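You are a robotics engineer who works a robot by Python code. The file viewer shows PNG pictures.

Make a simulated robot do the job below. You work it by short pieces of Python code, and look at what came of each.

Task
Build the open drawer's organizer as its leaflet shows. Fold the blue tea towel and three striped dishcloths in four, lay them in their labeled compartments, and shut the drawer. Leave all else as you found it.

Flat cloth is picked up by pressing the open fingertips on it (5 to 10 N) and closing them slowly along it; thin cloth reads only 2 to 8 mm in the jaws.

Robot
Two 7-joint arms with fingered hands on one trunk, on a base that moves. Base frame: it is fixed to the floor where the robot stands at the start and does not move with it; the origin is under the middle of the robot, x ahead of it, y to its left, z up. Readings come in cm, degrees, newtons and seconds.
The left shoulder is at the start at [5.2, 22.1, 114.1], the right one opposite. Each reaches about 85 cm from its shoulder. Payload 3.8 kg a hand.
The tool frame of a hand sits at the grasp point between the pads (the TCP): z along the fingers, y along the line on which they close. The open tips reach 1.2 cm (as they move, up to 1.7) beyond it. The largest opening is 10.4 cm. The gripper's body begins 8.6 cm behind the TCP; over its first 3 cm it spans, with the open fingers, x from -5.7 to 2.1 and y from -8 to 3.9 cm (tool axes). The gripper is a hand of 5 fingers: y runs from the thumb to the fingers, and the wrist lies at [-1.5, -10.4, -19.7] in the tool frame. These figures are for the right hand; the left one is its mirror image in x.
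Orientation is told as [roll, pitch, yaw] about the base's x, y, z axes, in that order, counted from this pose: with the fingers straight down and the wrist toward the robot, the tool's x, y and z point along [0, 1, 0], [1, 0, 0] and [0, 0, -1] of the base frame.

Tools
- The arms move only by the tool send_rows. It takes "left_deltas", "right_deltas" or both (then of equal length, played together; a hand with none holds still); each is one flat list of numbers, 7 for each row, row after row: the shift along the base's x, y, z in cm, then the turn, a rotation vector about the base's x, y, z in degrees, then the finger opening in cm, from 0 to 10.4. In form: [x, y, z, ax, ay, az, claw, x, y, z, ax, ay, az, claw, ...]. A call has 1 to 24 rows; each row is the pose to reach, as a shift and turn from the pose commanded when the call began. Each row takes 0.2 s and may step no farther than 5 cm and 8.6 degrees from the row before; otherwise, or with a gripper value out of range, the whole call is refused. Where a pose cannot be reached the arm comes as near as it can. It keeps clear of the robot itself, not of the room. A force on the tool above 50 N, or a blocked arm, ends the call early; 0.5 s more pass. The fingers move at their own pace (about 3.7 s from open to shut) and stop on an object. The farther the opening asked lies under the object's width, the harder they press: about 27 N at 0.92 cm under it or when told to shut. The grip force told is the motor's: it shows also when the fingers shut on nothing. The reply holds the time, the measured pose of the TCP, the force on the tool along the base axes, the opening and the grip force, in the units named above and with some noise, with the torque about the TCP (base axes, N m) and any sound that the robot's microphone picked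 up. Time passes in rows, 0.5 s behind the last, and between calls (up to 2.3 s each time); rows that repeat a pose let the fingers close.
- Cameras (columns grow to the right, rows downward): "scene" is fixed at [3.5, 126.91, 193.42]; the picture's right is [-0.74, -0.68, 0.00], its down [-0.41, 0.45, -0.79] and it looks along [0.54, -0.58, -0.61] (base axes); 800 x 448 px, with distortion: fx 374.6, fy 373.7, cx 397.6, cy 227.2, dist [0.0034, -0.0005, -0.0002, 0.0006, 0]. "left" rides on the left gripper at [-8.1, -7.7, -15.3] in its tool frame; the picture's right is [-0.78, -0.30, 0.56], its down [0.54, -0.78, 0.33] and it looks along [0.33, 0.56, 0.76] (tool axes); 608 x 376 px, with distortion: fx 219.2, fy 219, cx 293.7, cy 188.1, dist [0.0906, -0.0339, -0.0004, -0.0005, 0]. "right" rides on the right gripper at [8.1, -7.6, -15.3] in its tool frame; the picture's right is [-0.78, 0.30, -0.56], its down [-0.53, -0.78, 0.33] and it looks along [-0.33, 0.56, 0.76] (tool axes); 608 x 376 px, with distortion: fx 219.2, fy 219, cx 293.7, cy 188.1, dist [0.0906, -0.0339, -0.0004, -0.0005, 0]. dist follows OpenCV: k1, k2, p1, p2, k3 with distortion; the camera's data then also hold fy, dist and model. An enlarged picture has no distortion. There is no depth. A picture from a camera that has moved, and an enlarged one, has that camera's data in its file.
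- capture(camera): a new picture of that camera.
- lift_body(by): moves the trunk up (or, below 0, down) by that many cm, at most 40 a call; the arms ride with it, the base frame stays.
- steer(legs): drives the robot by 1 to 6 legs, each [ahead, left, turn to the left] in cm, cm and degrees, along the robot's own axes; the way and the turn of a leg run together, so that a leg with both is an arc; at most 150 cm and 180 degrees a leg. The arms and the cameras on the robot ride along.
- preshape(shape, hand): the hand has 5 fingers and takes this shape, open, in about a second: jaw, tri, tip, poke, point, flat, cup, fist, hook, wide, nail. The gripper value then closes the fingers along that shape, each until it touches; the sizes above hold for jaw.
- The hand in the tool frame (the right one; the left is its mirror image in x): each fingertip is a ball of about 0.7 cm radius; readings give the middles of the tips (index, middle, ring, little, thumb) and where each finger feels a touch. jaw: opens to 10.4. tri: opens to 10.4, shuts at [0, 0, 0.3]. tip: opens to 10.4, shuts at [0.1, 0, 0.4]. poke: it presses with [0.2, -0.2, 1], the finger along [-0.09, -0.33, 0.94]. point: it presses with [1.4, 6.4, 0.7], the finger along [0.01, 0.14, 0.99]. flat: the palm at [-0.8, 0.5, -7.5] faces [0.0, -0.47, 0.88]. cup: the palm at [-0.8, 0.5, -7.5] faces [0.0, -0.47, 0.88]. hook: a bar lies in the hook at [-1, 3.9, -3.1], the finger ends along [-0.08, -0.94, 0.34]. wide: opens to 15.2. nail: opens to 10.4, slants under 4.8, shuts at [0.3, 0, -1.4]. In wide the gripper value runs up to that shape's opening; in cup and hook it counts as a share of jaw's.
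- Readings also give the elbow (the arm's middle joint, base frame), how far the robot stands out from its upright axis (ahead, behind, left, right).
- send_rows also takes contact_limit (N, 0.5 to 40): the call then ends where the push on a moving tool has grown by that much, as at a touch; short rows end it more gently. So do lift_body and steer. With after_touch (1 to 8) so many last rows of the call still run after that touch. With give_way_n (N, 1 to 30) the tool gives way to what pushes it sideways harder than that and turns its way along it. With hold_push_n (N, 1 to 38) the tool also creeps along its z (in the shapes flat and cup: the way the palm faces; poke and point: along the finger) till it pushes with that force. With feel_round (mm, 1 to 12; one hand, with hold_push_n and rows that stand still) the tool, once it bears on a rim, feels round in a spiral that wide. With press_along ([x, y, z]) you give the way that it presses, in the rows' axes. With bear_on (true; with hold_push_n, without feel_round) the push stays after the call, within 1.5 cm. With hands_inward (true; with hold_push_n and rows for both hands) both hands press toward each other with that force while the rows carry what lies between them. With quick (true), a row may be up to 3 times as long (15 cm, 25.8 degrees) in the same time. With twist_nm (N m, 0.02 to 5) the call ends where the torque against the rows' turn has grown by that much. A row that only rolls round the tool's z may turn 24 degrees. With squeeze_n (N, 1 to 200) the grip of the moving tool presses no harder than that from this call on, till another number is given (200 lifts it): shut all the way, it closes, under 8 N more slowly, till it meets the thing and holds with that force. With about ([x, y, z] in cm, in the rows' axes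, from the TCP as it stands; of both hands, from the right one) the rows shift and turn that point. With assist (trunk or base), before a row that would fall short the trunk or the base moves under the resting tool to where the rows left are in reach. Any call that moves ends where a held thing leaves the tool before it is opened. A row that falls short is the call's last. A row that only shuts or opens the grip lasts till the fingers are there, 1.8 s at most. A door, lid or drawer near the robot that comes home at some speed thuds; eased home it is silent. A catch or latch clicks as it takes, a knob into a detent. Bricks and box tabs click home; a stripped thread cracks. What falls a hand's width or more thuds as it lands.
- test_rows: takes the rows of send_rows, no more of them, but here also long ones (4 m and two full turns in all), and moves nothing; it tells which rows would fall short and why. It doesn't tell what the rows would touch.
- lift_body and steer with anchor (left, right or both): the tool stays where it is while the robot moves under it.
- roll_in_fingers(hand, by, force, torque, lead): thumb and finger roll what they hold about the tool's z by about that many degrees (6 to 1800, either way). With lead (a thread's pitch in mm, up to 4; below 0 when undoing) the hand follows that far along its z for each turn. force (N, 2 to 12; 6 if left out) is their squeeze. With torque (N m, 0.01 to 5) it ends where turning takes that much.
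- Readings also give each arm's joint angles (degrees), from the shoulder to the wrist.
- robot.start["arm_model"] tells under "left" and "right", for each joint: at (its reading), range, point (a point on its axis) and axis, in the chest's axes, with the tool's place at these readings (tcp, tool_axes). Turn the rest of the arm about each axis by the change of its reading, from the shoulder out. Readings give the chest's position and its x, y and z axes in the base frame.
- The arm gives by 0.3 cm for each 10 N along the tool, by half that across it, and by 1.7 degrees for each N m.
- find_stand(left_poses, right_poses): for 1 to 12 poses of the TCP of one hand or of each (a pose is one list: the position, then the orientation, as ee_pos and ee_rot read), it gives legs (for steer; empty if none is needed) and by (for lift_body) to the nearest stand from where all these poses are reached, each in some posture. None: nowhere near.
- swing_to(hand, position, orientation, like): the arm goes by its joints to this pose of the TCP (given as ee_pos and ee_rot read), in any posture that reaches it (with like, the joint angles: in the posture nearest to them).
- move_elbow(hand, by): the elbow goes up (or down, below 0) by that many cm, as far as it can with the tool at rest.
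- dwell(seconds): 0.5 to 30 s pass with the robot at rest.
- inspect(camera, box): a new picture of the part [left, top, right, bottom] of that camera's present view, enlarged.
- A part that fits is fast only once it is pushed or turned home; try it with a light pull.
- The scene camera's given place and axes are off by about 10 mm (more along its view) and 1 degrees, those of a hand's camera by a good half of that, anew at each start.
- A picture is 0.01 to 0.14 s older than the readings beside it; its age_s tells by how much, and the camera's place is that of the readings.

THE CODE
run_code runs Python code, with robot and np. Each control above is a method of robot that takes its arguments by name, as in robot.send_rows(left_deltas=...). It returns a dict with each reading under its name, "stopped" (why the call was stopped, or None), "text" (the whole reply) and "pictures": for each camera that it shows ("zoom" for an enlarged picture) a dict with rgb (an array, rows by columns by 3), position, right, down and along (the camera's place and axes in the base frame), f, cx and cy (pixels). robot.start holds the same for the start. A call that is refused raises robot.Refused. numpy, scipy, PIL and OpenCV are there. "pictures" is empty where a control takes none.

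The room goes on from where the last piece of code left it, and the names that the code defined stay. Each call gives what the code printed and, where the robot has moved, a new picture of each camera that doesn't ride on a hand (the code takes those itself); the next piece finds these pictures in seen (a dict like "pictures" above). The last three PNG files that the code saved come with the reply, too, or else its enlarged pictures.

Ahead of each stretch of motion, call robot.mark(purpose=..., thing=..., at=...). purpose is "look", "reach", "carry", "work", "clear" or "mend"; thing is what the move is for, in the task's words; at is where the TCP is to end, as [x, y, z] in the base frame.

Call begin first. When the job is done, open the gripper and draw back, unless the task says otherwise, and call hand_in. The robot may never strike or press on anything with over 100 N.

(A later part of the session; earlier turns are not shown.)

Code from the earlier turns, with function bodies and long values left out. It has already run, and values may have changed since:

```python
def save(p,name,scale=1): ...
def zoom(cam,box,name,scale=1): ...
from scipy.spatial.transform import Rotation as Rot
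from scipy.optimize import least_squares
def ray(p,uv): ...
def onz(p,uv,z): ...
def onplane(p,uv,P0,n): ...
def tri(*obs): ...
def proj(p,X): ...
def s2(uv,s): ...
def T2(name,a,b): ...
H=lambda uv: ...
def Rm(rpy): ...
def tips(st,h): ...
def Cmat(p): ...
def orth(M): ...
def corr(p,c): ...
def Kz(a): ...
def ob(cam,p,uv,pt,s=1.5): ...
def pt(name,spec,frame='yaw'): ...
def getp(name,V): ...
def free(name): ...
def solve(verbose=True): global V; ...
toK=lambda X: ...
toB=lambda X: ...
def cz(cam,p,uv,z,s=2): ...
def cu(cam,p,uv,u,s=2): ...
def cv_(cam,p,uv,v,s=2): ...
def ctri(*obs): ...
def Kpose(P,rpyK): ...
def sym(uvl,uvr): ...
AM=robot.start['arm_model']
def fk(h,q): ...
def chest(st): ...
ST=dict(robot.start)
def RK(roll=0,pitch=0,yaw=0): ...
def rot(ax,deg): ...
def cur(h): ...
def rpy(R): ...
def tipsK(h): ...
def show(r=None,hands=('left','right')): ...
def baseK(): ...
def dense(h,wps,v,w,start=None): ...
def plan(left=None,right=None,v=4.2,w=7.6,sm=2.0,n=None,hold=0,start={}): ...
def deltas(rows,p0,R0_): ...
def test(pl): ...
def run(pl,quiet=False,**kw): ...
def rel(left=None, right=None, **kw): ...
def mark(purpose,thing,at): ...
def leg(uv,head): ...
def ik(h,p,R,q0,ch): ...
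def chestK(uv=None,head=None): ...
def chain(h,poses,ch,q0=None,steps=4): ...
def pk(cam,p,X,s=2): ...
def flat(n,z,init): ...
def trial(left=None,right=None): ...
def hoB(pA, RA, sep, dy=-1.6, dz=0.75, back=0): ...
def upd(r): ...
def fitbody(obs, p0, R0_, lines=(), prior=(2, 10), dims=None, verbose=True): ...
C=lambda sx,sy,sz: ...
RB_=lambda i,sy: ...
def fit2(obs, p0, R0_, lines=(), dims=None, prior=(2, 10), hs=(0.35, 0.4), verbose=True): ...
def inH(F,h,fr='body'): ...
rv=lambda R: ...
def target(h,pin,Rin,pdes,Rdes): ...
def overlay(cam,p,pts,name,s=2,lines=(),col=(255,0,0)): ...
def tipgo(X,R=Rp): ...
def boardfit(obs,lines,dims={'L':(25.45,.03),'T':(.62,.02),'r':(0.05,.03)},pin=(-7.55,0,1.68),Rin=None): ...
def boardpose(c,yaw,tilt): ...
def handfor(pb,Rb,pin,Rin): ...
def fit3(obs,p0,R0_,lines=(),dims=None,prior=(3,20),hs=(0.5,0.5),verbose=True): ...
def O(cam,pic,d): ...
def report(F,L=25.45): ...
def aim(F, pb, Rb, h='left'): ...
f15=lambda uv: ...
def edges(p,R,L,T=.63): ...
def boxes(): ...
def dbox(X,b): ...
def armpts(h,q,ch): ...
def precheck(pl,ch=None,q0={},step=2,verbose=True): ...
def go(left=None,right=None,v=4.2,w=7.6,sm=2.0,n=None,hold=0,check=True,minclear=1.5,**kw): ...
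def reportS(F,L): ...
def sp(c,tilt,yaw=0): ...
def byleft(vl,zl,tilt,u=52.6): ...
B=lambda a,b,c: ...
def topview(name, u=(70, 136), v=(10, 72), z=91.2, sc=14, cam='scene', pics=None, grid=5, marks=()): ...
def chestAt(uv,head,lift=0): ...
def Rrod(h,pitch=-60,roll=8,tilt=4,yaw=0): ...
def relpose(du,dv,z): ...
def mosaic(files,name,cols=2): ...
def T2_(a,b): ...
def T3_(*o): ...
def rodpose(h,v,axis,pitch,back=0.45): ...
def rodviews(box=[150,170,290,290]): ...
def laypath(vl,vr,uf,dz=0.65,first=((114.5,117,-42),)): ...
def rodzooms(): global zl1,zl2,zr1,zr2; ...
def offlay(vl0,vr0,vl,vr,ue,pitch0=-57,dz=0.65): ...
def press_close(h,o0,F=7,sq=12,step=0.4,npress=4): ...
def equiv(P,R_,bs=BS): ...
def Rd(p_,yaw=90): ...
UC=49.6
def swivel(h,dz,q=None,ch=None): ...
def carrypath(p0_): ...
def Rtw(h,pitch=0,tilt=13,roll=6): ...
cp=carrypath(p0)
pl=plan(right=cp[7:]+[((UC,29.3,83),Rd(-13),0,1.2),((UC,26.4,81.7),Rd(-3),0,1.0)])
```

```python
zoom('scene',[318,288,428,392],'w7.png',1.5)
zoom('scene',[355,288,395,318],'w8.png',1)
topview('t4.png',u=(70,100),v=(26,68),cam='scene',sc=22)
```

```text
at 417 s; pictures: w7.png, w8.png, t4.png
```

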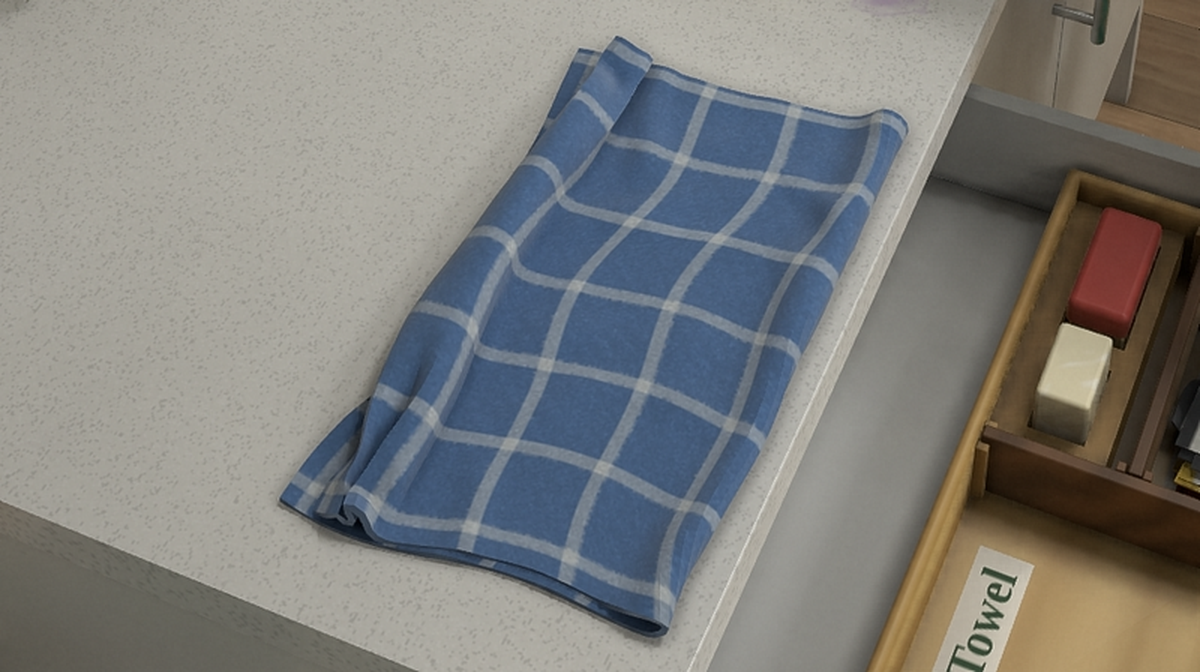

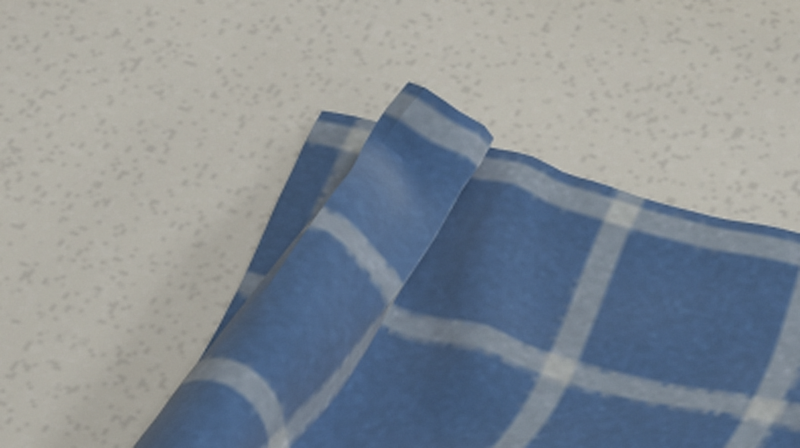

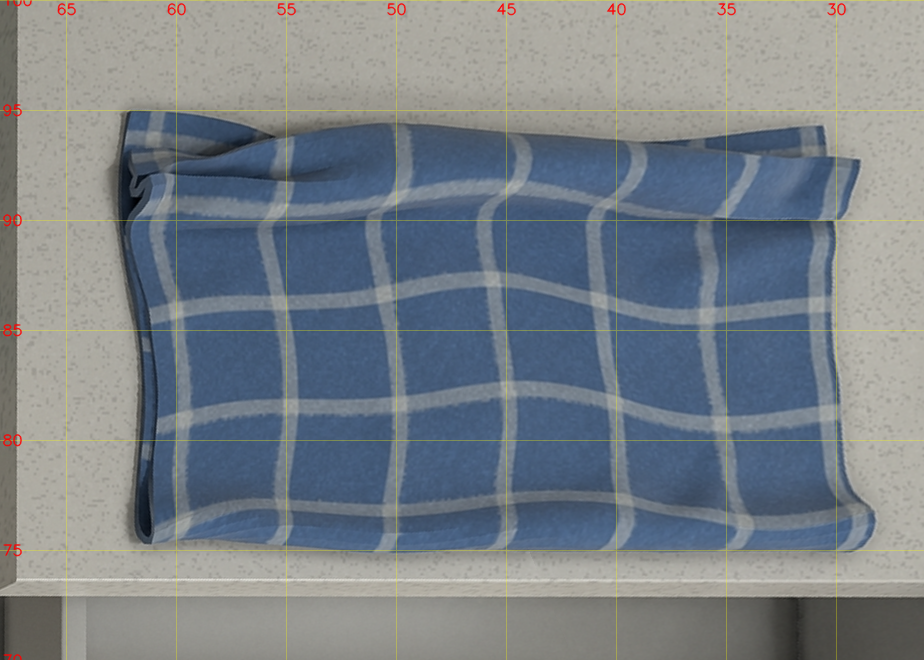

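```python
def camsep(pl):
    out=[]
    for (pl_,Rl,_),(pr,Rr,_) in zip(pl['left'],pl['right']):
        a=pl_+Rl@[-8.1,-7.7,-15.3]; b=pr+Rr@[8.1,-7.6,-15.3]; out.append(round(float(np.linalg.norm(a-b)),1))
    return out
UL,UR,VM=77.2,88.8,46.3
RL=Rtw('left',-3,15,8); RR=Rtw('right',-3,15,8)
print(RL.round(2),RR.round(2))
wl=[((38,50,105),Rtw('left',-10,8,0),4.0),((66,46.3,103),Rtw('left',-5,15,8),5.0),((UL,VM,97),RL,5.0,2.6)]
wr=[((51,27,94),Rtw('right',-5,3,0),3.5),((62,35,101),Rtw('right',-5,10,4),4.5),((82,44.5,102),RR,5.0),((UR,VM,97),RR,5.0,2.6)]
pl=plan(left=wl,right=wr); c,qq=precheck(pl); test(pl); print(camsep(pl))
st={'left':(np.array([UL,VM,92.3]),RL,0),'right':(np.array([UR,VM,92.0]),RR,0)}
d=UR-UL
def both(seq):
    L=[];R_=[]
    for (u,v,z,pt,tl,tr,*sp) in seq:
        L.append(((u,v,z),Rtw('left',pt,tl,8),0,*sp)); R_.append(((u+d,v,z),Rtw('right',pt,tr,8),0,*sp))
    return L,R_
seq=[(UL,VM,95.5,-3,15,15,1.2),(UL,VM,105,-3,15,15,2.2),(UL-2,VM+1,112,-8,15,15,2.6),(56,58,110,-30,10,19),(46.3,64,104,-42,5,23),(46.3,64,96,-45,4,24,2.4),(46.3,59,91,-42,4,24,1.6),(46.3,55,88,-36,4,24,1.6),(46.3,49,83.5,-22,4,24,1.5),(46.3,44,80.5,-6,4,24,1.2)]
L,R_=both(seq)
pl2=plan(left=L,right=R_,start=st); precheck(pl2,q0=qq); print(camsep(pl2))
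trial(left=[wl[1],wl[2],(st['left'][0],RL,5)]+L,right=[wr[2],wr[3],(st['right'][0],RR,5)]+R_)
```

```text
[[-0.96  0.14  0.26]
 [ 0.15  0.99  0.01]
 [-0.25  0.05 -0.97]] [[-0.96 -0.14 -0.26]
 [-0.15  0.99  0.01]
 [ 0.25  0.05 -0.97]]
 pre left clear (9.3, 'palm', 'counter', 16) joint margin (24, 2, 16) err 0.0 end elbow [ 37.  29. 111.] [ 89.   1. -76.  66.  40. -76.  81.]
 pre right clear (8.3, 'elbow', 'counter', 0) joint margin (11, 4, 2) err 0.0 end elbow [ 91.   4. 109.] [ 81.  41. -56.  61.  90. -66. -12.]
17 rows: every row is in reach
[30.0, 27.3, 24.1, 21.2, 18.3, 15.5, 13.1, 11.0, 9.2, 7.5, 6.6, 6.7, 7.1, 6.8, 6.4, 6.2, 6.1]
 pre left clear (2.2, 'palm', 'org', 41) joint margin (22, 2, 6) err 0.0 end elbow [ 10.  26. 105.] [ 69.  54. -86. 118.  23. -72.  88.]
 pre right clear (-3.2, 'elbow', 'counter', 36) joint margin (29, 2, 22) err 0.0 end elbow [81.  3. 94.] [ 46.  21. -49.  89.  48. -52.  22.]
[6.1, 6.1, 6.1, 6.1, 6.1, 6.1, 6.1, 6.1, 6.2, 6.2, 6.4, 6.6, 6.6, 6.5, 6.5, 6.4, 6.3, 6.3, 6.2, 6.0, 5.9, 5.9, 5.9, 5.9, 5.9, 5.9, 5.9, 5.9, 5.9, 5.9, 5.9, 5.9, 5.9, 5.9, 5.9, 5.9, 5.9, 5.9, 5.9, 5.9, 5.9, 5.9]
every row is in reach
at 417 s; pictures: scene
```

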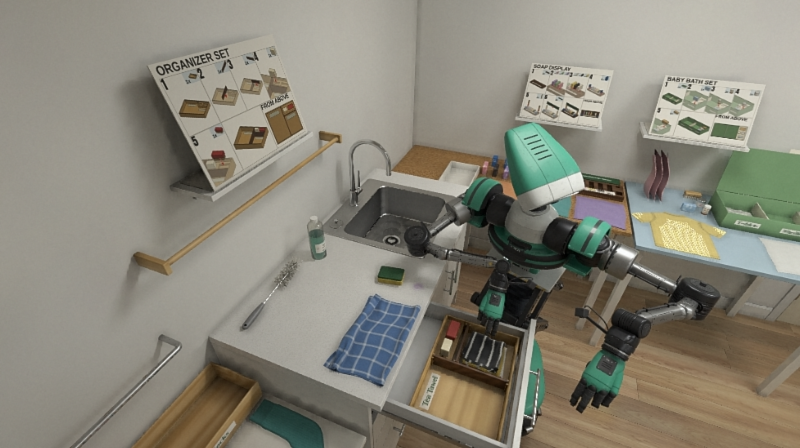

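```python
print(AM['right']['range'])
ch=chestK()
def ikel(h,p,R,q0,zel,ch):
    cp_,cR=ch; pt_=cR.T@(p-cp_); Rt=cR.T@R; rg=np.array(AM[h]['range'])
    def f(q):
        a,B,P=fk(h,q); return np.concatenate([a-pt_,20*Rot.from_matrix(B@Rt.T).as_rotvec(),[0.05*((cp_+cR@P[3])[2]-zel)],0.0005*(q-q0)])
    s=least_squares(f,np.clip(q0,rg[:,0]+.1,rg[:,1]-.1),bounds=(rg[:,0],rg[:,1]))
    return s.x,np.linalg.norm(s.fun[:6]),cp_+cR@fk(h,s.x)[2][3]
def trace(h,rows,q,every=3):
    for i,(p,R,o) in enumerate(rows):
        q,e,el=ik(h,p,R,q,ch)
        if i%every==0 or i==len(rows)-1: print(i,p.round(0),el.round(0),q.round(0),round(e,2))
    return q
trace('right',pl2['right'],qq['right'])
for z in (115,120):
    q,e,el=ikel('right',st['right'][0],RR,qq['right'],z,ch); print('start',q.round(0),el.round(0),e)
    precheck({'right':pl2['right']},q0={'right':q})
```

```text
[[-66.0, 170.0], [-23.0, 147.0], [-147.0, 147.0], [2.0, 144.0], [-164.0, 164.0], [-115.0, 115.0], [-172.0, 172.0]]
0 [89. 46. 92.] [ 90.   4. 107.] [ 77.  40. -57.  60.  90. -62. -14.] 0.0
3 [89. 46. 96.] [ 91.   4. 109.] [ 80.  41. -57.  61.  90. -65. -12.] 0.0
6 [ 89.  46. 102.] [ 91.   5. 111.] [ 87.  40. -56.  59.  90. -71. -10.] 0.0
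9 [ 88.  47. 109.] [ 90.   6. 114.] [ 93.  38. -55.  59.  89. -75.  -7.] 0.0
12 [ 81.  51. 111.] [ 89.   7. 113.] [ 92.  35. -55.  66.  86. -65.   0.] 0.0
15 [ 70.  57. 110.] [ 86.  10. 111.] [ 87.  26. -58.  70.  75. -47.   9.] 0.0
18 [ 60.  62. 106.] [ 80.  13. 107.] [ 81.  13. -61.  61.  66. -26.   9.] 0.0
21 [58. 64. 99.] [ 77.  14. 104.] [ 75.   7. -62.  53.  77. -14.  -9.] 0.0
24 [58. 62. 94.] [ 78.  12. 101.] [ 68.   9. -60.  57.  75. -11. -12.] 0.0
27 [58. 59. 91.] [78.  9. 97.] [ 59.  12. -54.  67.  58. -16.  -1.] 0.0
30 [58. 55. 88.] [79.  6. 95.] [ 52.  15. -50.  76.  49. -23.   7.] 0.0
33 [58. 51. 85.] [80.  4. 94.] [ 48.  18. -49.  82.  46. -32.  14.] 0.0
36 [58. 48. 83.] [81.  3. 94.] [ 47.  20. -49.  86.  46. -40.  18.] 0.0
39 [58. 45. 81.] [81.  3. 94.] [ 47.  21. -50.  88.  48. -49.  22.] 0.0
41 [58. 44. 80.] [81.  3. 94.] [ 47.  22. -50.  89.  49. -52.  23.] 0.0
start [ 101.   43. -104.   60.  125.  -46.  -21.] [ 92.   4. 115.] 0.00012132218000411513
 pre right clear (1.0, 'palm', 'org', 41) joint margin (4, 3, 40) err 0.0 end elbow [ 81.  13. 120.] [ 114.   13. -143.   89.  153.    6.   -5.]
start [ 116.   37. -134.   60.  156.  -39.  -34.] [ 90.   5. 120.] 0.0003400041235793047
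 pre right clear (1.0, 'palm', 'org', 41) joint margin (0, 5, 36) err 0.0 end elbow [ 81.  13. 119.] [ 113.   14. -141.   89.  164.    5.  -17.]
at 417 s; pictures: none, as the robot has not moved
```

```python
def ev(h,rows,q):
    m=(99,); j6=999; jm=999; em=0; rg=np.array(AM[h]['range']); zel=999; dq=0
    for i,(p,R,o) in enumerate(rows):
        q1,e,el=ik(h,p,R,q,ch); dq=max(dq,np.abs(q1-q).max()); q=q1; em=max(em,e); j6=min(j6,abs(q[5])); zel=min(zel,el[2]); jm=min(jm,np.minimum(q-rg[:,0],rg[:,1]-q).min())
        for n,(X,rad) in armpts(h,q,ch).items():
            if n=='palm': continue
            for bn,b in boxes().items(): m=min(m,(round(float(dbox(X,b)-rad),1),n,bn,i))
    return dict(clear=m,j6=round(j6),jm=round(jm),err=round(em,2),zel=round(zel),dq=round(dq),qend=q.round(0))
for P1 in (-30,-22):
    seq=[(UL,VM,95.5,-3,15,15,1.2),(UL,VM,105,-3,15,15,2.2),(UL-2,VM+1,112,-8,15,15,2.6),(56,57,109,P1+5,10,19),(46.3,63.5,104,P1,5,23),(46.3,63.5,96,P1,4,24,2.4),(46.3,59,91,P1,4,24,1.6),(46.3,55,88,P1+2,4,24,1.6),(46.3,49,83.5,-16,4,24,1.5),(46.3,44,80.5,-6,4,24,1.2)]
    L,R_=both(seq); pl2=plan(left=L,right=R_,start=st)
    print(P1,'left',ev('left',pl2['left'],qq['left']))
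    for z in (109,110.5,112):
        q,e,el=ikel('right',st['right'][0],RR,qq['right'],z,ch); print(P1,z,ev('right',pl2['right'],q))
```

```text
-30 left {'clear': (6.9, 'wrist', 'front', 40), 'j6': 60, 'jm': 22, 'err': np.float64(0.0), 'zel': 105, 'dq': 7, 'qend': array([ 68.,  54., -85., 118.,  22., -72.,  88.])}
-30 109 {'clear': (2.4, 'wrist', 'counter', 40), 'j6': 20, 'jm': 28, 'err': np.float64(0.0), 'zel': 100, 'dq': 7, 'qend': array([ 63.,  30., -73.,  89.,  57., -40.,  36.])}
-30 110.5 {'clear': (2.4, 'wrist', 'counter', 40), 'j6': 16, 'jm': 29, 'err': np.float64(0.0), 'zel': 102, 'dq': 7, 'qend': array([ 68.,  31., -80.,  89.,  59., -36.,  39.])}
-30 112 {'clear': (2.4, 'wrist', 'counter', 40), 'j6': 12, 'jm': 30, 'err': np.float64(0.0), 'zel': 103, 'dq': 9, 'qend': array([ 73.,  31., -86.,  89.,  60., -33.,  42.])}
-22 left {'clear': (6.9, 'wrist', 'front', 40), 'j6': 62, 'jm': 22, 'err': np.float64(0.0), 'zel': 105, 'dq': 7, 'qend': array([ 66.,  54., -83., 118.,  22., -72.,  87.])}
-22 109 {'clear': (2.4, 'wrist', 'counter', 40), 'j6': 27, 'jm': 23, 'err': np.float64(0.0), 'zel': 101, 'dq': 8, 'qend': array([ 68.,  31., -79.,  89.,  59., -36.,  39.])}
-22 110.5 {'clear': (2.4, 'wrist', 'counter', 40), 'j6': 22, 'jm': 24, 'err': np.float64(0.0), 'zel': 104, 'dq': 8, 'qend': array([ 75.,  31., -88.,  89.,  61., -32.,  44.])}
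-22 112 {'clear': (2.4, 'wrist', 'counter', 40), 'j6': 16, 'jm': 24, 'err': np.float64(0.0), 'zel': 106, 'dq': 8, 'qend': array([ 82.,  31., -98.,  89.,  63., -27.,  49.])}
at 417 s; pictures: none, as the robot has not moved
```

```python
mark('reach','blue tea towel',(UR,VM,92.5))
pl=plan(left=wl,right=wr,v=4.0); test(pl)
r=run(pl)
topview('t5.png',u=(70,100),v=(26,68),cam='right',sc=20,marks=[(UL,VM),(UR,VM)])
topview('t6.png',u=(70,100),v=(26,68),cam='left',sc=20,marks=[(UL,VM),(UR,VM)])
zoom('scene',[300,230,460,392],'w9.png',1.3)
print(tipsK('left'),tipsK('right'))
```

```text
18 rows: every row is in reach
t 420.8 stopped: None
left joints allow a turn about the tool's z of: [100.0, -40.0] | right joints allow a turn about the tool's z of: [110.0, -30.0] | stops so far: 1
left [77.21 46.27 96.95] rpy [-14.5  -2.9  82. ] F [-0.1  0.1  0.1] T [-0.04  0.01  0.  ] open 4.89 grip 0.0 elb [ 37.  29. 110.] q [89, 0, -75, 66, 39, -77, 81]
right [88.8  46.36 97.02] rpy [14.8 -3.1 98. ] F [ 0.1  0.3 -0.3] T [-0.03  0.01  0.03] open 4.89 grip 0.1 elb [ 91.   4. 109.] q [82, 41, -57, 60, 90, -66, -12]
[[ 78.6   49.3   96.88]
 [ 76.83  49.61  96.5 ]
 [ 73.33  45.8  101.65]
 [ 72.02  45.8  101.94]
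 [ 76.88  43.    96.39]] [[ 87.42  49.42  97.04]
 [ 89.08  49.7   96.56]
 [ 92.7   45.91 101.71]
 [ 93.97  46.06 101.94]
 [ 89.15  43.09  96.58]]
at 421 s; pictures: scene, t5.png, t6.png, w9.png
```

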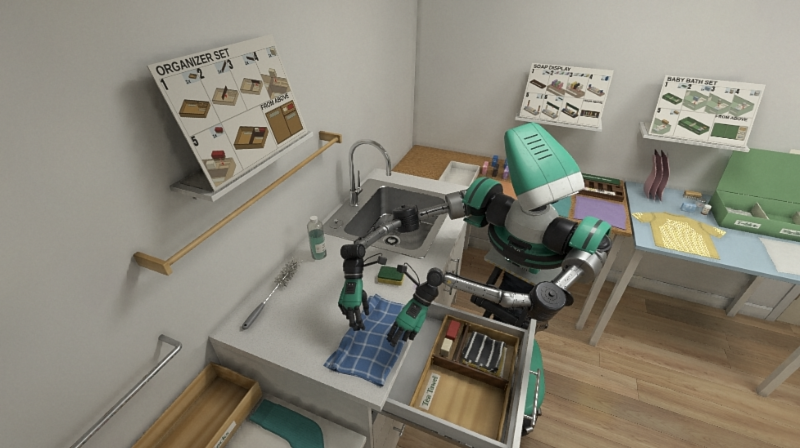

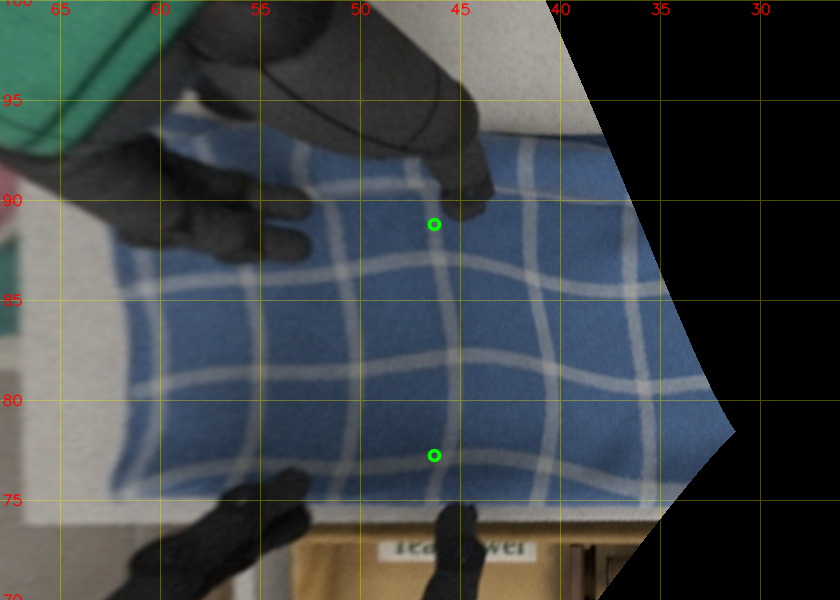

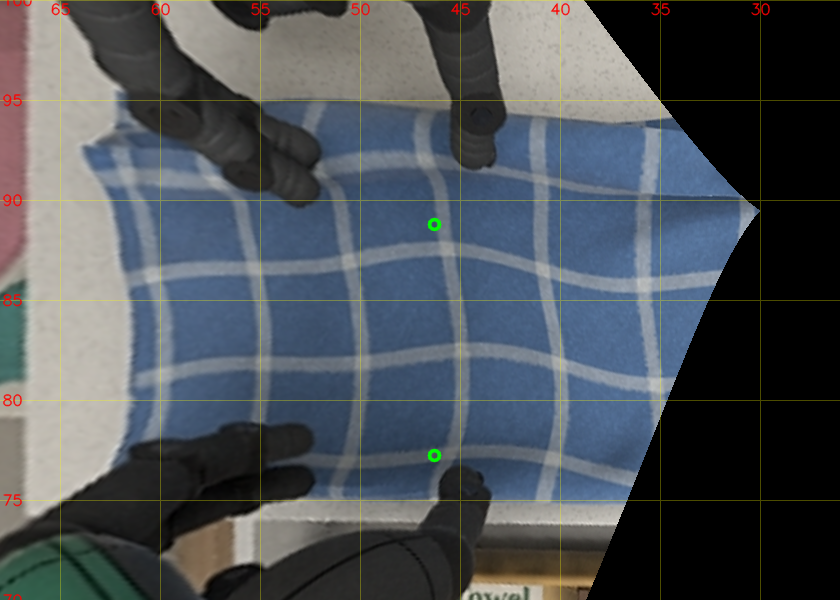

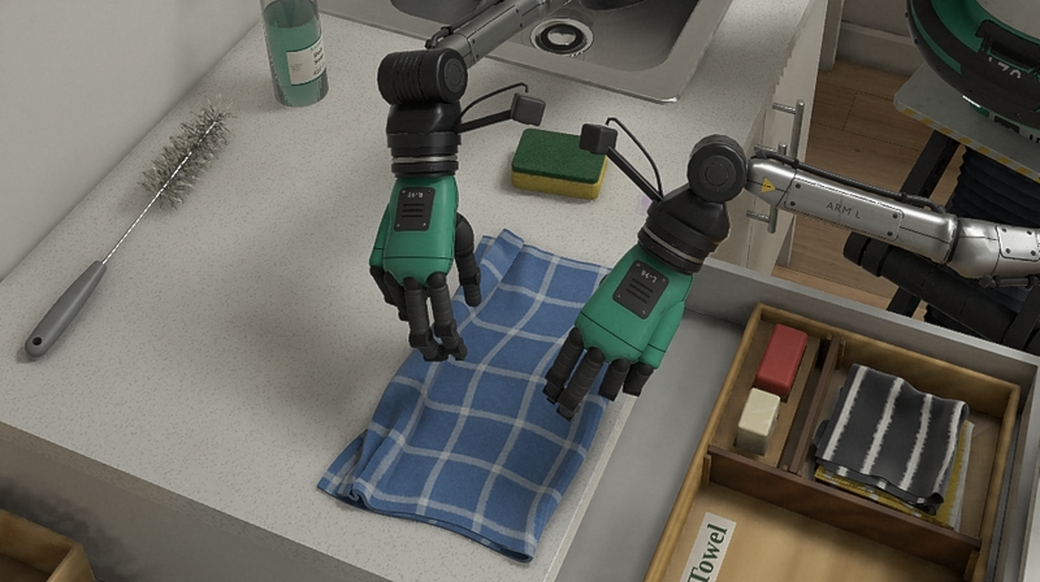

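```python
PL=np.array([77.3,45.3,93.1]); PR=np.array([88.6,46.0,92.7])
mark('reach','blue tea towel',PR)
r=go(left=[(PL,RL,5.0,1.5)],right=[(PR,RR,5.0,1.5)],sm=1.5)
r=rel(left=[[0,0,0,5.0]]*5,right=[[0,0,0,5.0]]*5,hold_push_n=7,press_along=[0,0,-1])
print(r['text'])
save(robot.capture(camera='right')['pictures']['right'],'r7.png',2)
save(robot.capture(camera='left')['pictures']['left'],'l7.png',2)
```

```text
pre left clear (5.4, 'palm', 'counter', 4) joint margin (23, 2, 0) err 0.0 end elbow [ 37.  29. 109.] [ 85.   1. -77.  68.  36. -75.  84.]
 pre right clear (5.0, 'palm', 'counter', 4) joint margin (49, 6, 0) err 0.0 end elbow [ 91.   3. 108.] [ 77.  41. -57.  62.  90. -62. -13.]
5 rows: every row is in reach
t 422.4 stopped: None
left joints allow a turn about the tool's z of: [100.0, -40.0] | right joints allow a turn about the tool's z of: [110.0, -30.0] | stops so far: 1
left [77.28 45.28 93.14] rpy [-14.5  -2.9  82. ] F [-0.1 -0.3 -0.3] T [ 0.04 -0.01  0.02] open 4.89 grip 0.1 elb [ 37.  29. 108.] q [85, 1, -77, 68, 36, -75, 84]
right [88.65 45.99 92.63] rpy [14.7 -3.  98. ] F [ 0.1  0.2 -0.3] T [-0.01  0.    0.02] open 4.89 grip 0.0 elb [ 91.   3. 108.] q [78, 42, -59, 62, 92, -61, -13]
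t 423.6 stopped: None
left joints allow a turn about the tool's z of: [100.0, -40.0] | right joints allow a turn about the tool's z of: [110.0, -30.0] | stops so far: 1
left [77.23 45.25 92.68] rpy [-14.7  -2.7  82. ] F [-0.9  0.7  6.8] T [-0.22  0.   -0.06] open 4.89 grip 0.0 elb [ 37.  29. 108.] q [84, 1, -77, 68, 36, -74, 84]
right [88.6  45.96 92.1 ] rpy [14.5 -2.7 98. ] F [1.4 0.6 7.2] T [-0.17 -0.03  0.07] open 4.92 grip 0.1 elb [ 91.   3. 108.] q [77, 41, -59, 61, 91, -61, -14]
time: 423.6
left_ee_pos: [55.03, 70.6, 92.68]
left_ee_rot: [-14.7, -2.7, 103.7]
left_force: [-1.1, 0.3, 6.8]
left_mean force: [-0.65, 0.0, 3.77]
left_wrist_torque: [-0.21, -0.08, -0.06]
left_opening: 4.89
left_gripper_force: 0.0
left_shape: tri
left_fingertips: [[-0.87, 3.19, 0.46], [0.97, 3.23, 0.38], [2.47, -0.77, -5.54], [3.65, -0.93, -6.15], [0.02, -3.18, 0.38]]
left_joint angles: [84.2, 0.6, -76.9, 67.7, 35.9, -74.5, 83.7]
left_elbow: [23.81, 40.49, 108.22]
right_ee_pos: [65.33, 75.46, 92.1]
right_ee_rot: [14.5, -2.7, 119.7]
right_force: [1.1, 1.1, 7.2]
right_mean force: [0.36, 0.39, 2.64]
right_wrist_torque: [-0.15, -0.09, 0.07]
right_opening: 4.92
right_gripper_force: 0.1
right_shape: tri
right_fingertips: [[0.87, 3.21, 0.39], [-0.88, 3.23, 0.43], [-2.47, -0.74, -5.55], [-3.65, -0.75, -6.1], [-0.06, -3.19, 0.3]]
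right_joint angles: [77.3, 41.3, -59.0, 61.0, 91.3, -61.1, -13.6]
right_elbow: [83.01, 36.71, 107.61]
left joints allow a turn about the tool's z of: [100.0, -40.0]
right joints allow a turn about the tool's z of: [110.0, -30.0]
trunk travel left (down, up): [-22.3, 23.3]
robot x, y, heading: [44.77, 7.5, 92.1]
stands out: [74.0, 36.0, 33.0, 46.0]
chest position: [44.51, 8.61, 115.09]
chest axes: [[-0.0356, 0.9894, -0.1411], [-0.9994, -0.036, -0.0005], [-0.0055, 0.141, 0.99]]
stops so far: 1
at 424 s; pictures: scene, r7.png, l7.png
```

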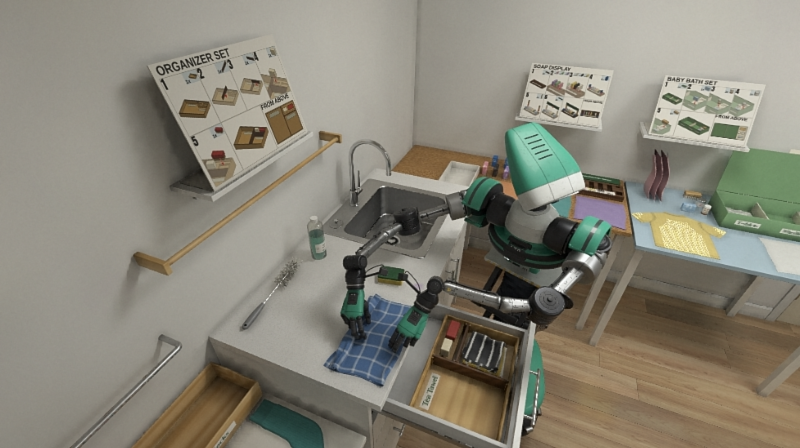

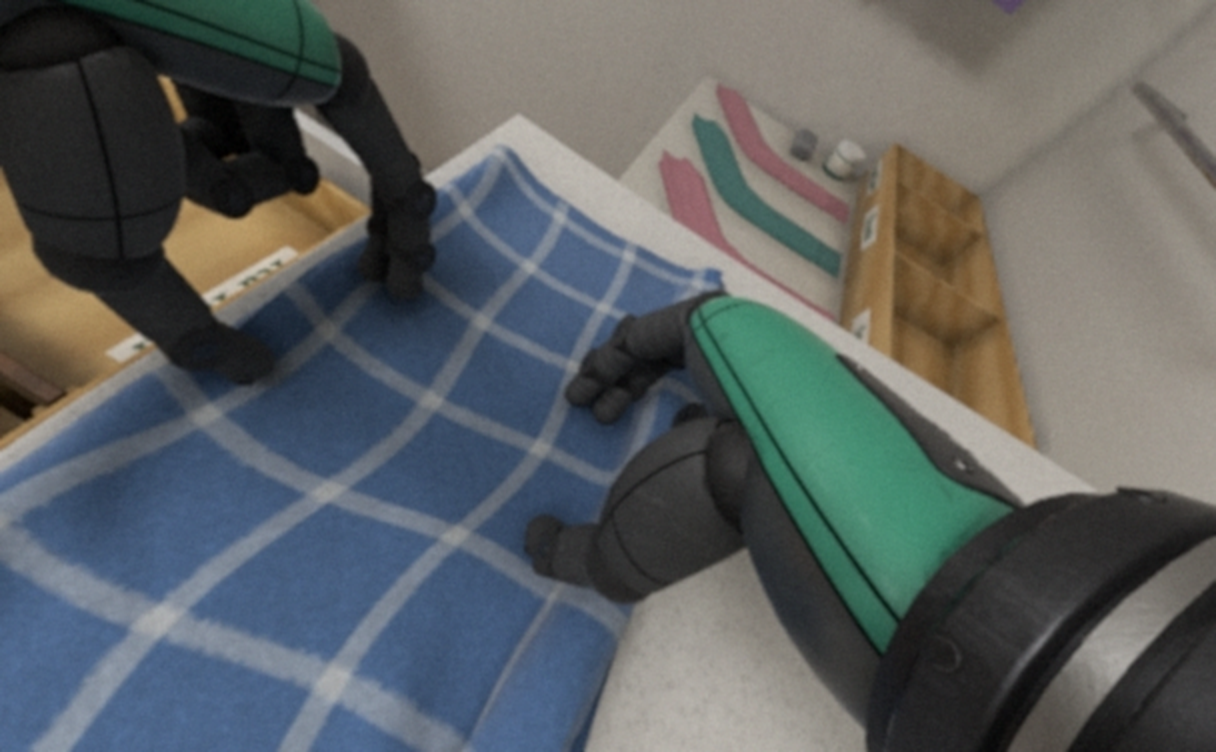

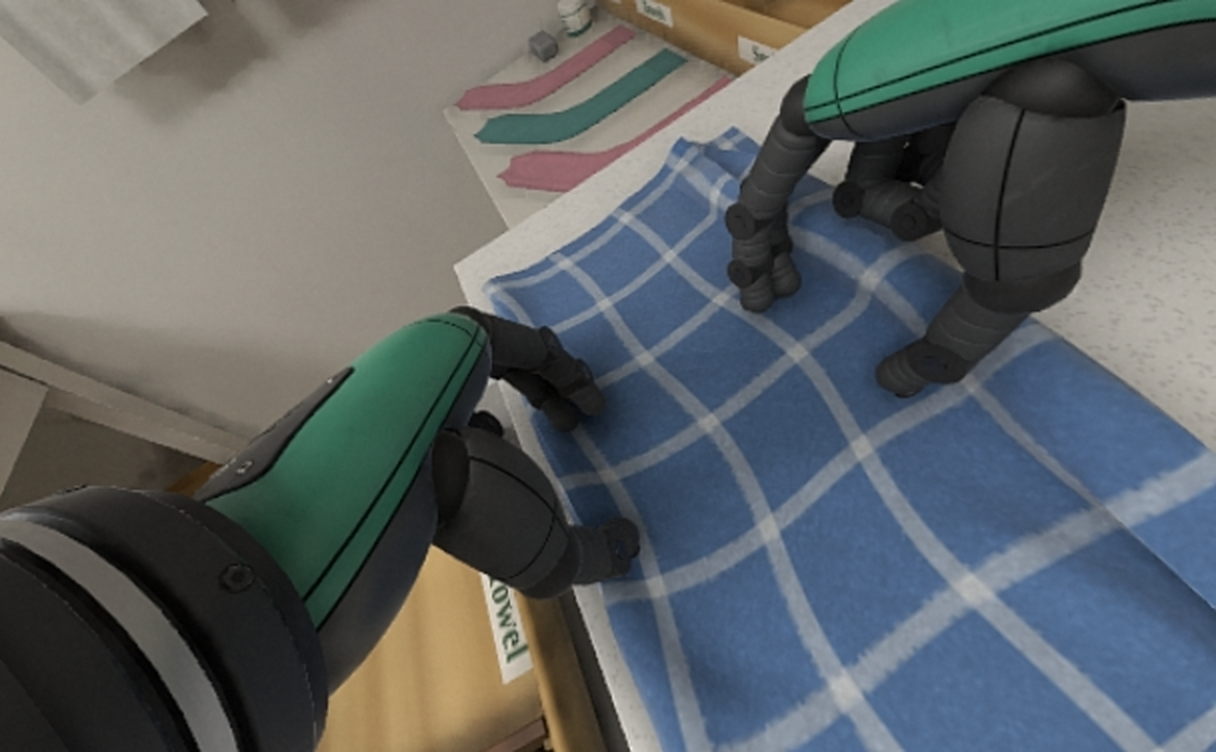

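```python
mark('work','blue tea towel',PR)
r=rel(left=[[0,0,0,-0.8,0,0,5.0]]+[[0,0,0,-1.5,0,0,5.0]]*2,right=[[0,0,0,-0.4,0,0,5.0]]+[[0,0,0,-0.7,0,0,5.0]]*2,hold_push_n=7,press_along=[0,0,-1])
print([l for l in r['text'].split('\n') if 'touch' in l])
```

```text
t 424.7 stopped: None
left_touch: [-, [1.31, 3.08, 1.13], -, -, -] | left joints allow a turn about the tool's z of: [100.0, -40.0] | right joints allow a turn about the tool's z of: [110.0, -30.0] | stops so far: 1
left [77.26 45.28 92.69] rpy [-14.9  -1.6  82. ] F [-0.3  1.4  6.8] T [-0.06  0.07 -0.01] open 4.98 grip 0.1 elb [ 37.  29. 108.] q [84, 0, -76, 67, 37, -74, 83]
right [88.56 46.02 92.12] rpy [14.3 -2.4 98. ] F [0.7 0.9 7.8] T [-0.06 -0.03  0.08] open 4.92 grip 0.2 elb [ 91.   4. 108.] q [78, 41, -59, 61, 91, -61, -13]
['left_touch: [-, [1.31, 3.08, 1.13], -, -, -]']
at 425 s; pictures: scene
```

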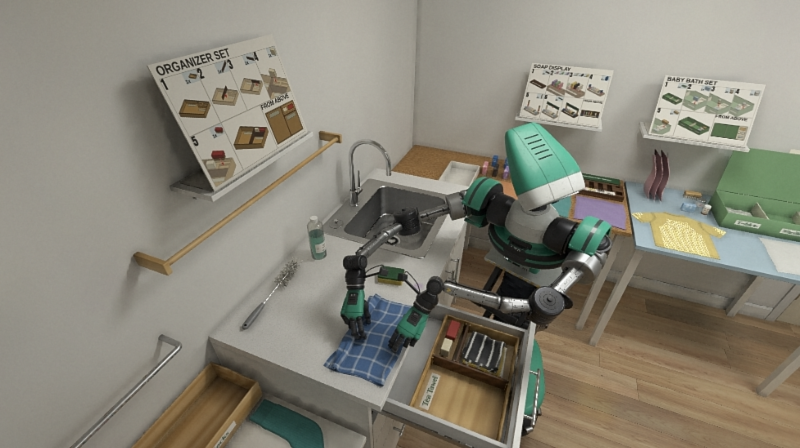

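```python
mark('work','blue tea towel',PR)
ops=list(np.round(np.arange(4.6,0.45,-0.4),2))+[0,0]
rows=[[0,0,0,float(o)] for o in ops]
r=rel(left=rows,right=rows,hold_push_n=7,press_along=[0,0,-1],squeeze_n=12)
print(ST['left_fingertips'],ST['right_fingertips'])
save(robot.capture(camera='right')['pictures']['right'],'r8.png',2)
save(robot.capture(camera='left')['pictures']['left'],'l8.png',2)
zoom('scene',[318,288,428,392],'w10.png',1.2)
```

```text
t 430.0 stopped: None
left joints allow a turn about the tool's z of: [100.0, -40.0] | right joints allow a turn about the tool's z of: [110.0, -30.0] | stops so far: 1
left [77.36 45.26 92.53] rpy [-15.1  -1.9  81.8] F [3.5 0.9 8.2] T [ 0.13  0.01 -0.05] open 1.26 grip 11.3 elb [ 37.  29. 108.] q [84, 0, -76, 67, 36, -74, 83]
right [88.35 46.05 91.95] rpy [14.4 -2.9 98.2] F [-3.9  1.9  7.7] T [0.09 0.01 0.08] open 1.08 grip 12.0 elb [ 91.   3. 107.] q [77, 41, -59, 61, 91, -61, -14]
[[-0.75, 1.07, 0.24], [0.88, 1.04, 0.17], [2.48, -0.56, -6.54], [3.69, -0.56, -6.99], [-0.14, -0.42, -0.05]] [[0.85, 1.08, 0.29], [-0.83, 1.02, 0.25], [-2.47, -0.53, -6.61], [-3.66, -0.5, -6.97], [0.18, -0.39, 0.01]]
at 430 s; pictures: scene, r8.png, l8.png, w10.png
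```

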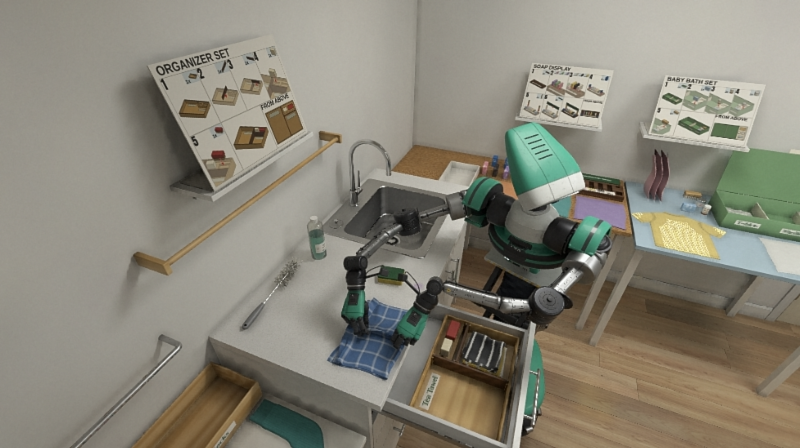

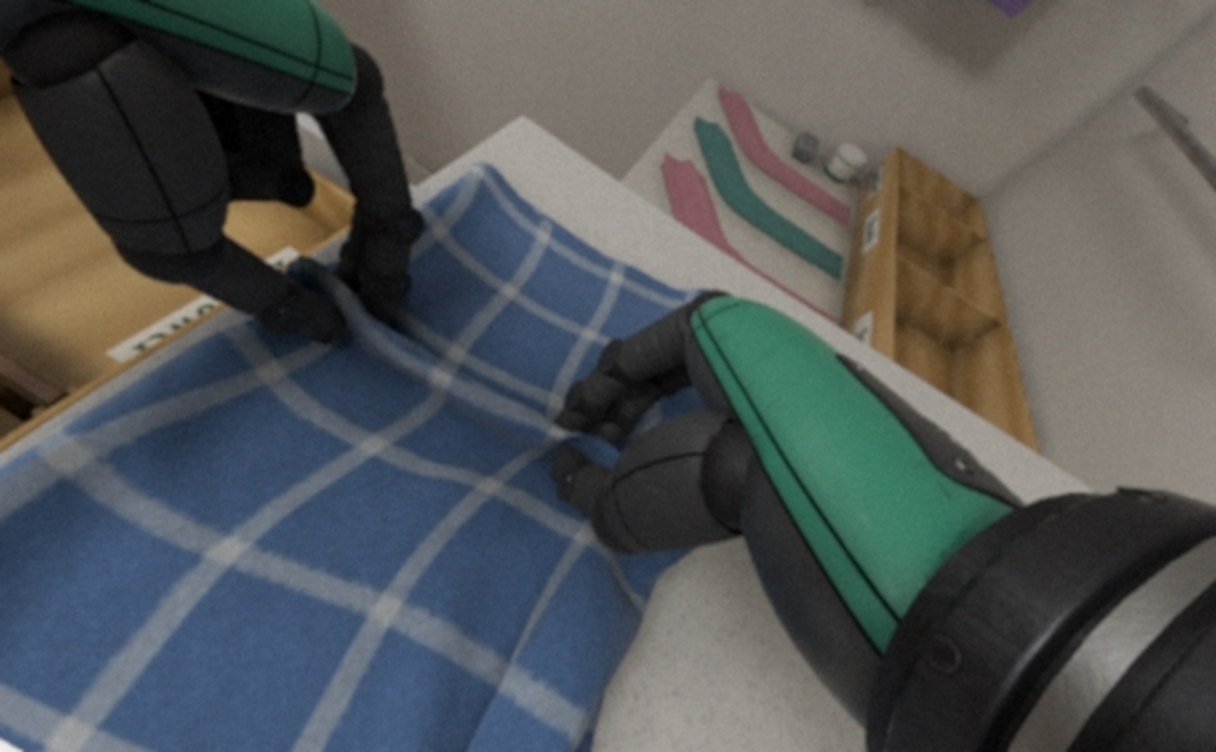

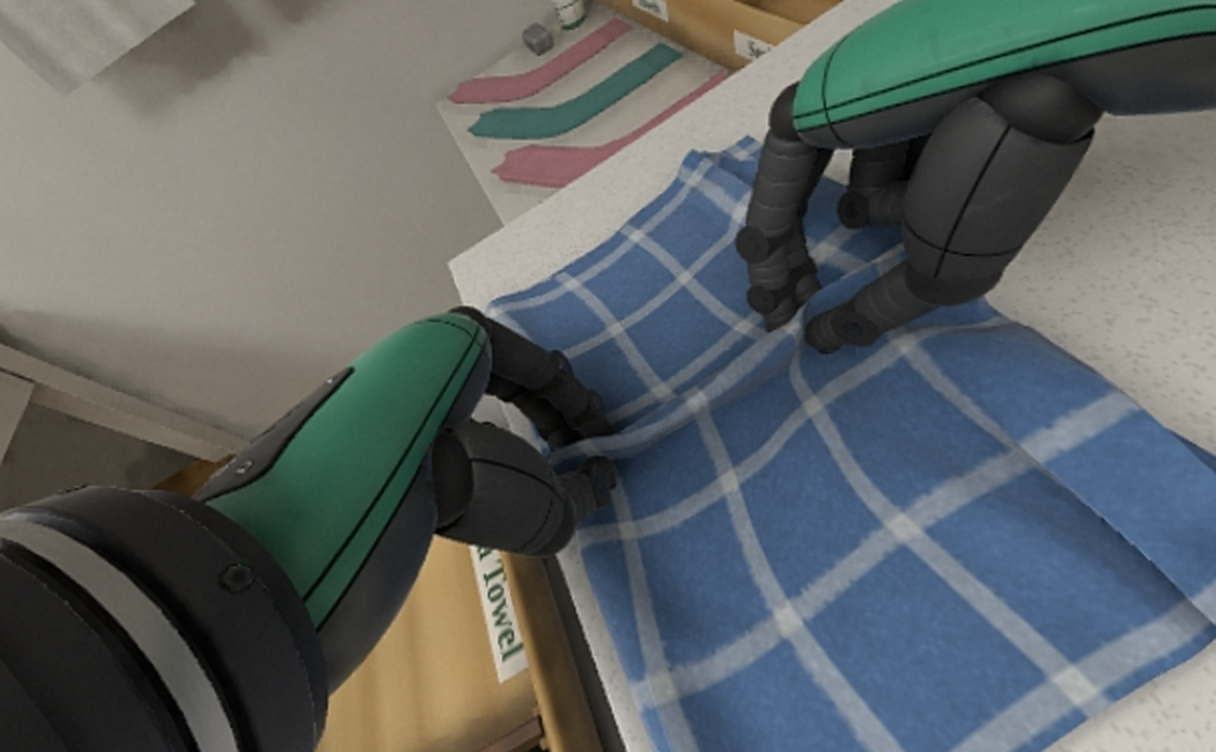

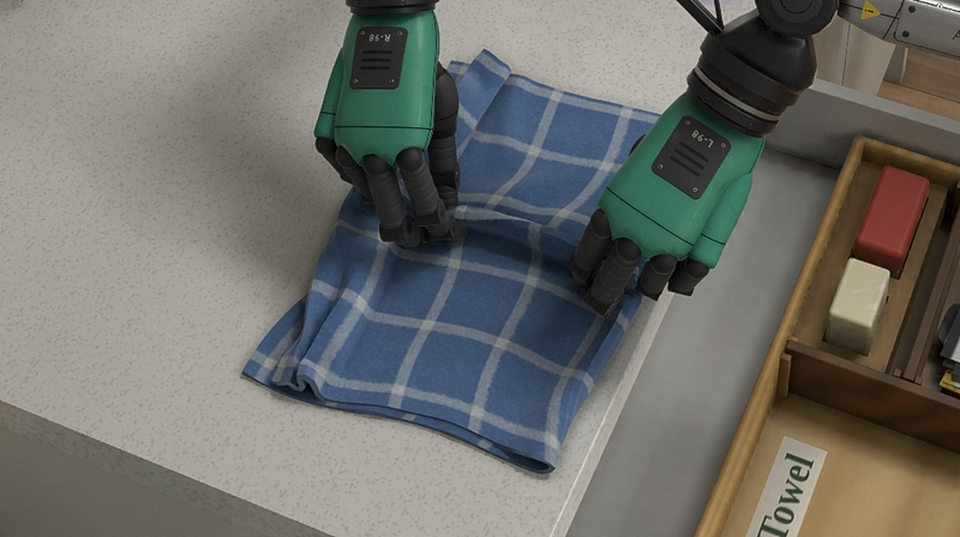

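```python
pL,RLc=cur('left'); pR,RRc=cur('right'); pL=pL.copy(); pR=pR.copy()
mark('work','blue tea towel',pR+[0,0,19])
r=go(left=[(pL+[0,0,3],RLc,0,1.1),(pL+[0,0.2,12],RLc,0,1.9),((77.2,45.9,111.3),Rtw('left',-5,15,8),0,2.2)],right=[(pR+[0,0,3],RRc,0,1.1),(pR+[0,0,12],RRc,0,1.9),((88.5,46.3,110.7),Rtw('right',-5,15,8),0,2.2)])
save(robot.capture(camera='right')['pictures']['right'],'r9.png',2)
save(robot.capture(camera='left')['pictures']['left'],'l9.png',2)
zoom('scene',[318,278,428,372],'w11.png',1.2)
```

```text
pre left clear (5.1, 'palm', 'counter', 0) joint margin (19, 2, 12) err 0.0 end elbow [ 39.  28. 117.] [102.  -4. -67.  60.  45. -86.  73.]
 pre right clear (4.5, 'palm', 'counter', 0) joint margin (38, 6, 12) err 0.0 end elbow [ 90.   6. 116.] [ 97.  38. -57.  55.  91. -77.  -9.]
13 rows: every row is in reach
t 433.1 stopped: None
left joints allow a turn about the tool's z of: [100.0, -30.0] | right joints allow a turn about the tool's z of: [100.0, -30.0] | stops so far: 1
left [ 77.23  45.9  110.76] rpy [-13.9  -4.3  82.2] F [ 3.1 -0.6 -0.5] T [0.05 0.   0.02] open 1.11 grip 12.1 elb [ 39.  28. 119.] q [107, -2, -76, 60, 54, -83, 77]
right [ 88.7   46.27 110.08] rpy [14.6 -4.  97.9] F [-3.1  0.3 -0.6] T [-0.01  0.04  0.01] open 0.9 grip 12.3 elb [ 90.   6. 115.] q [96, 38, -57, 55, 91, -77, -8]
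at 435 s; pictures: scene, r9.png, l9.png, w11.png
```

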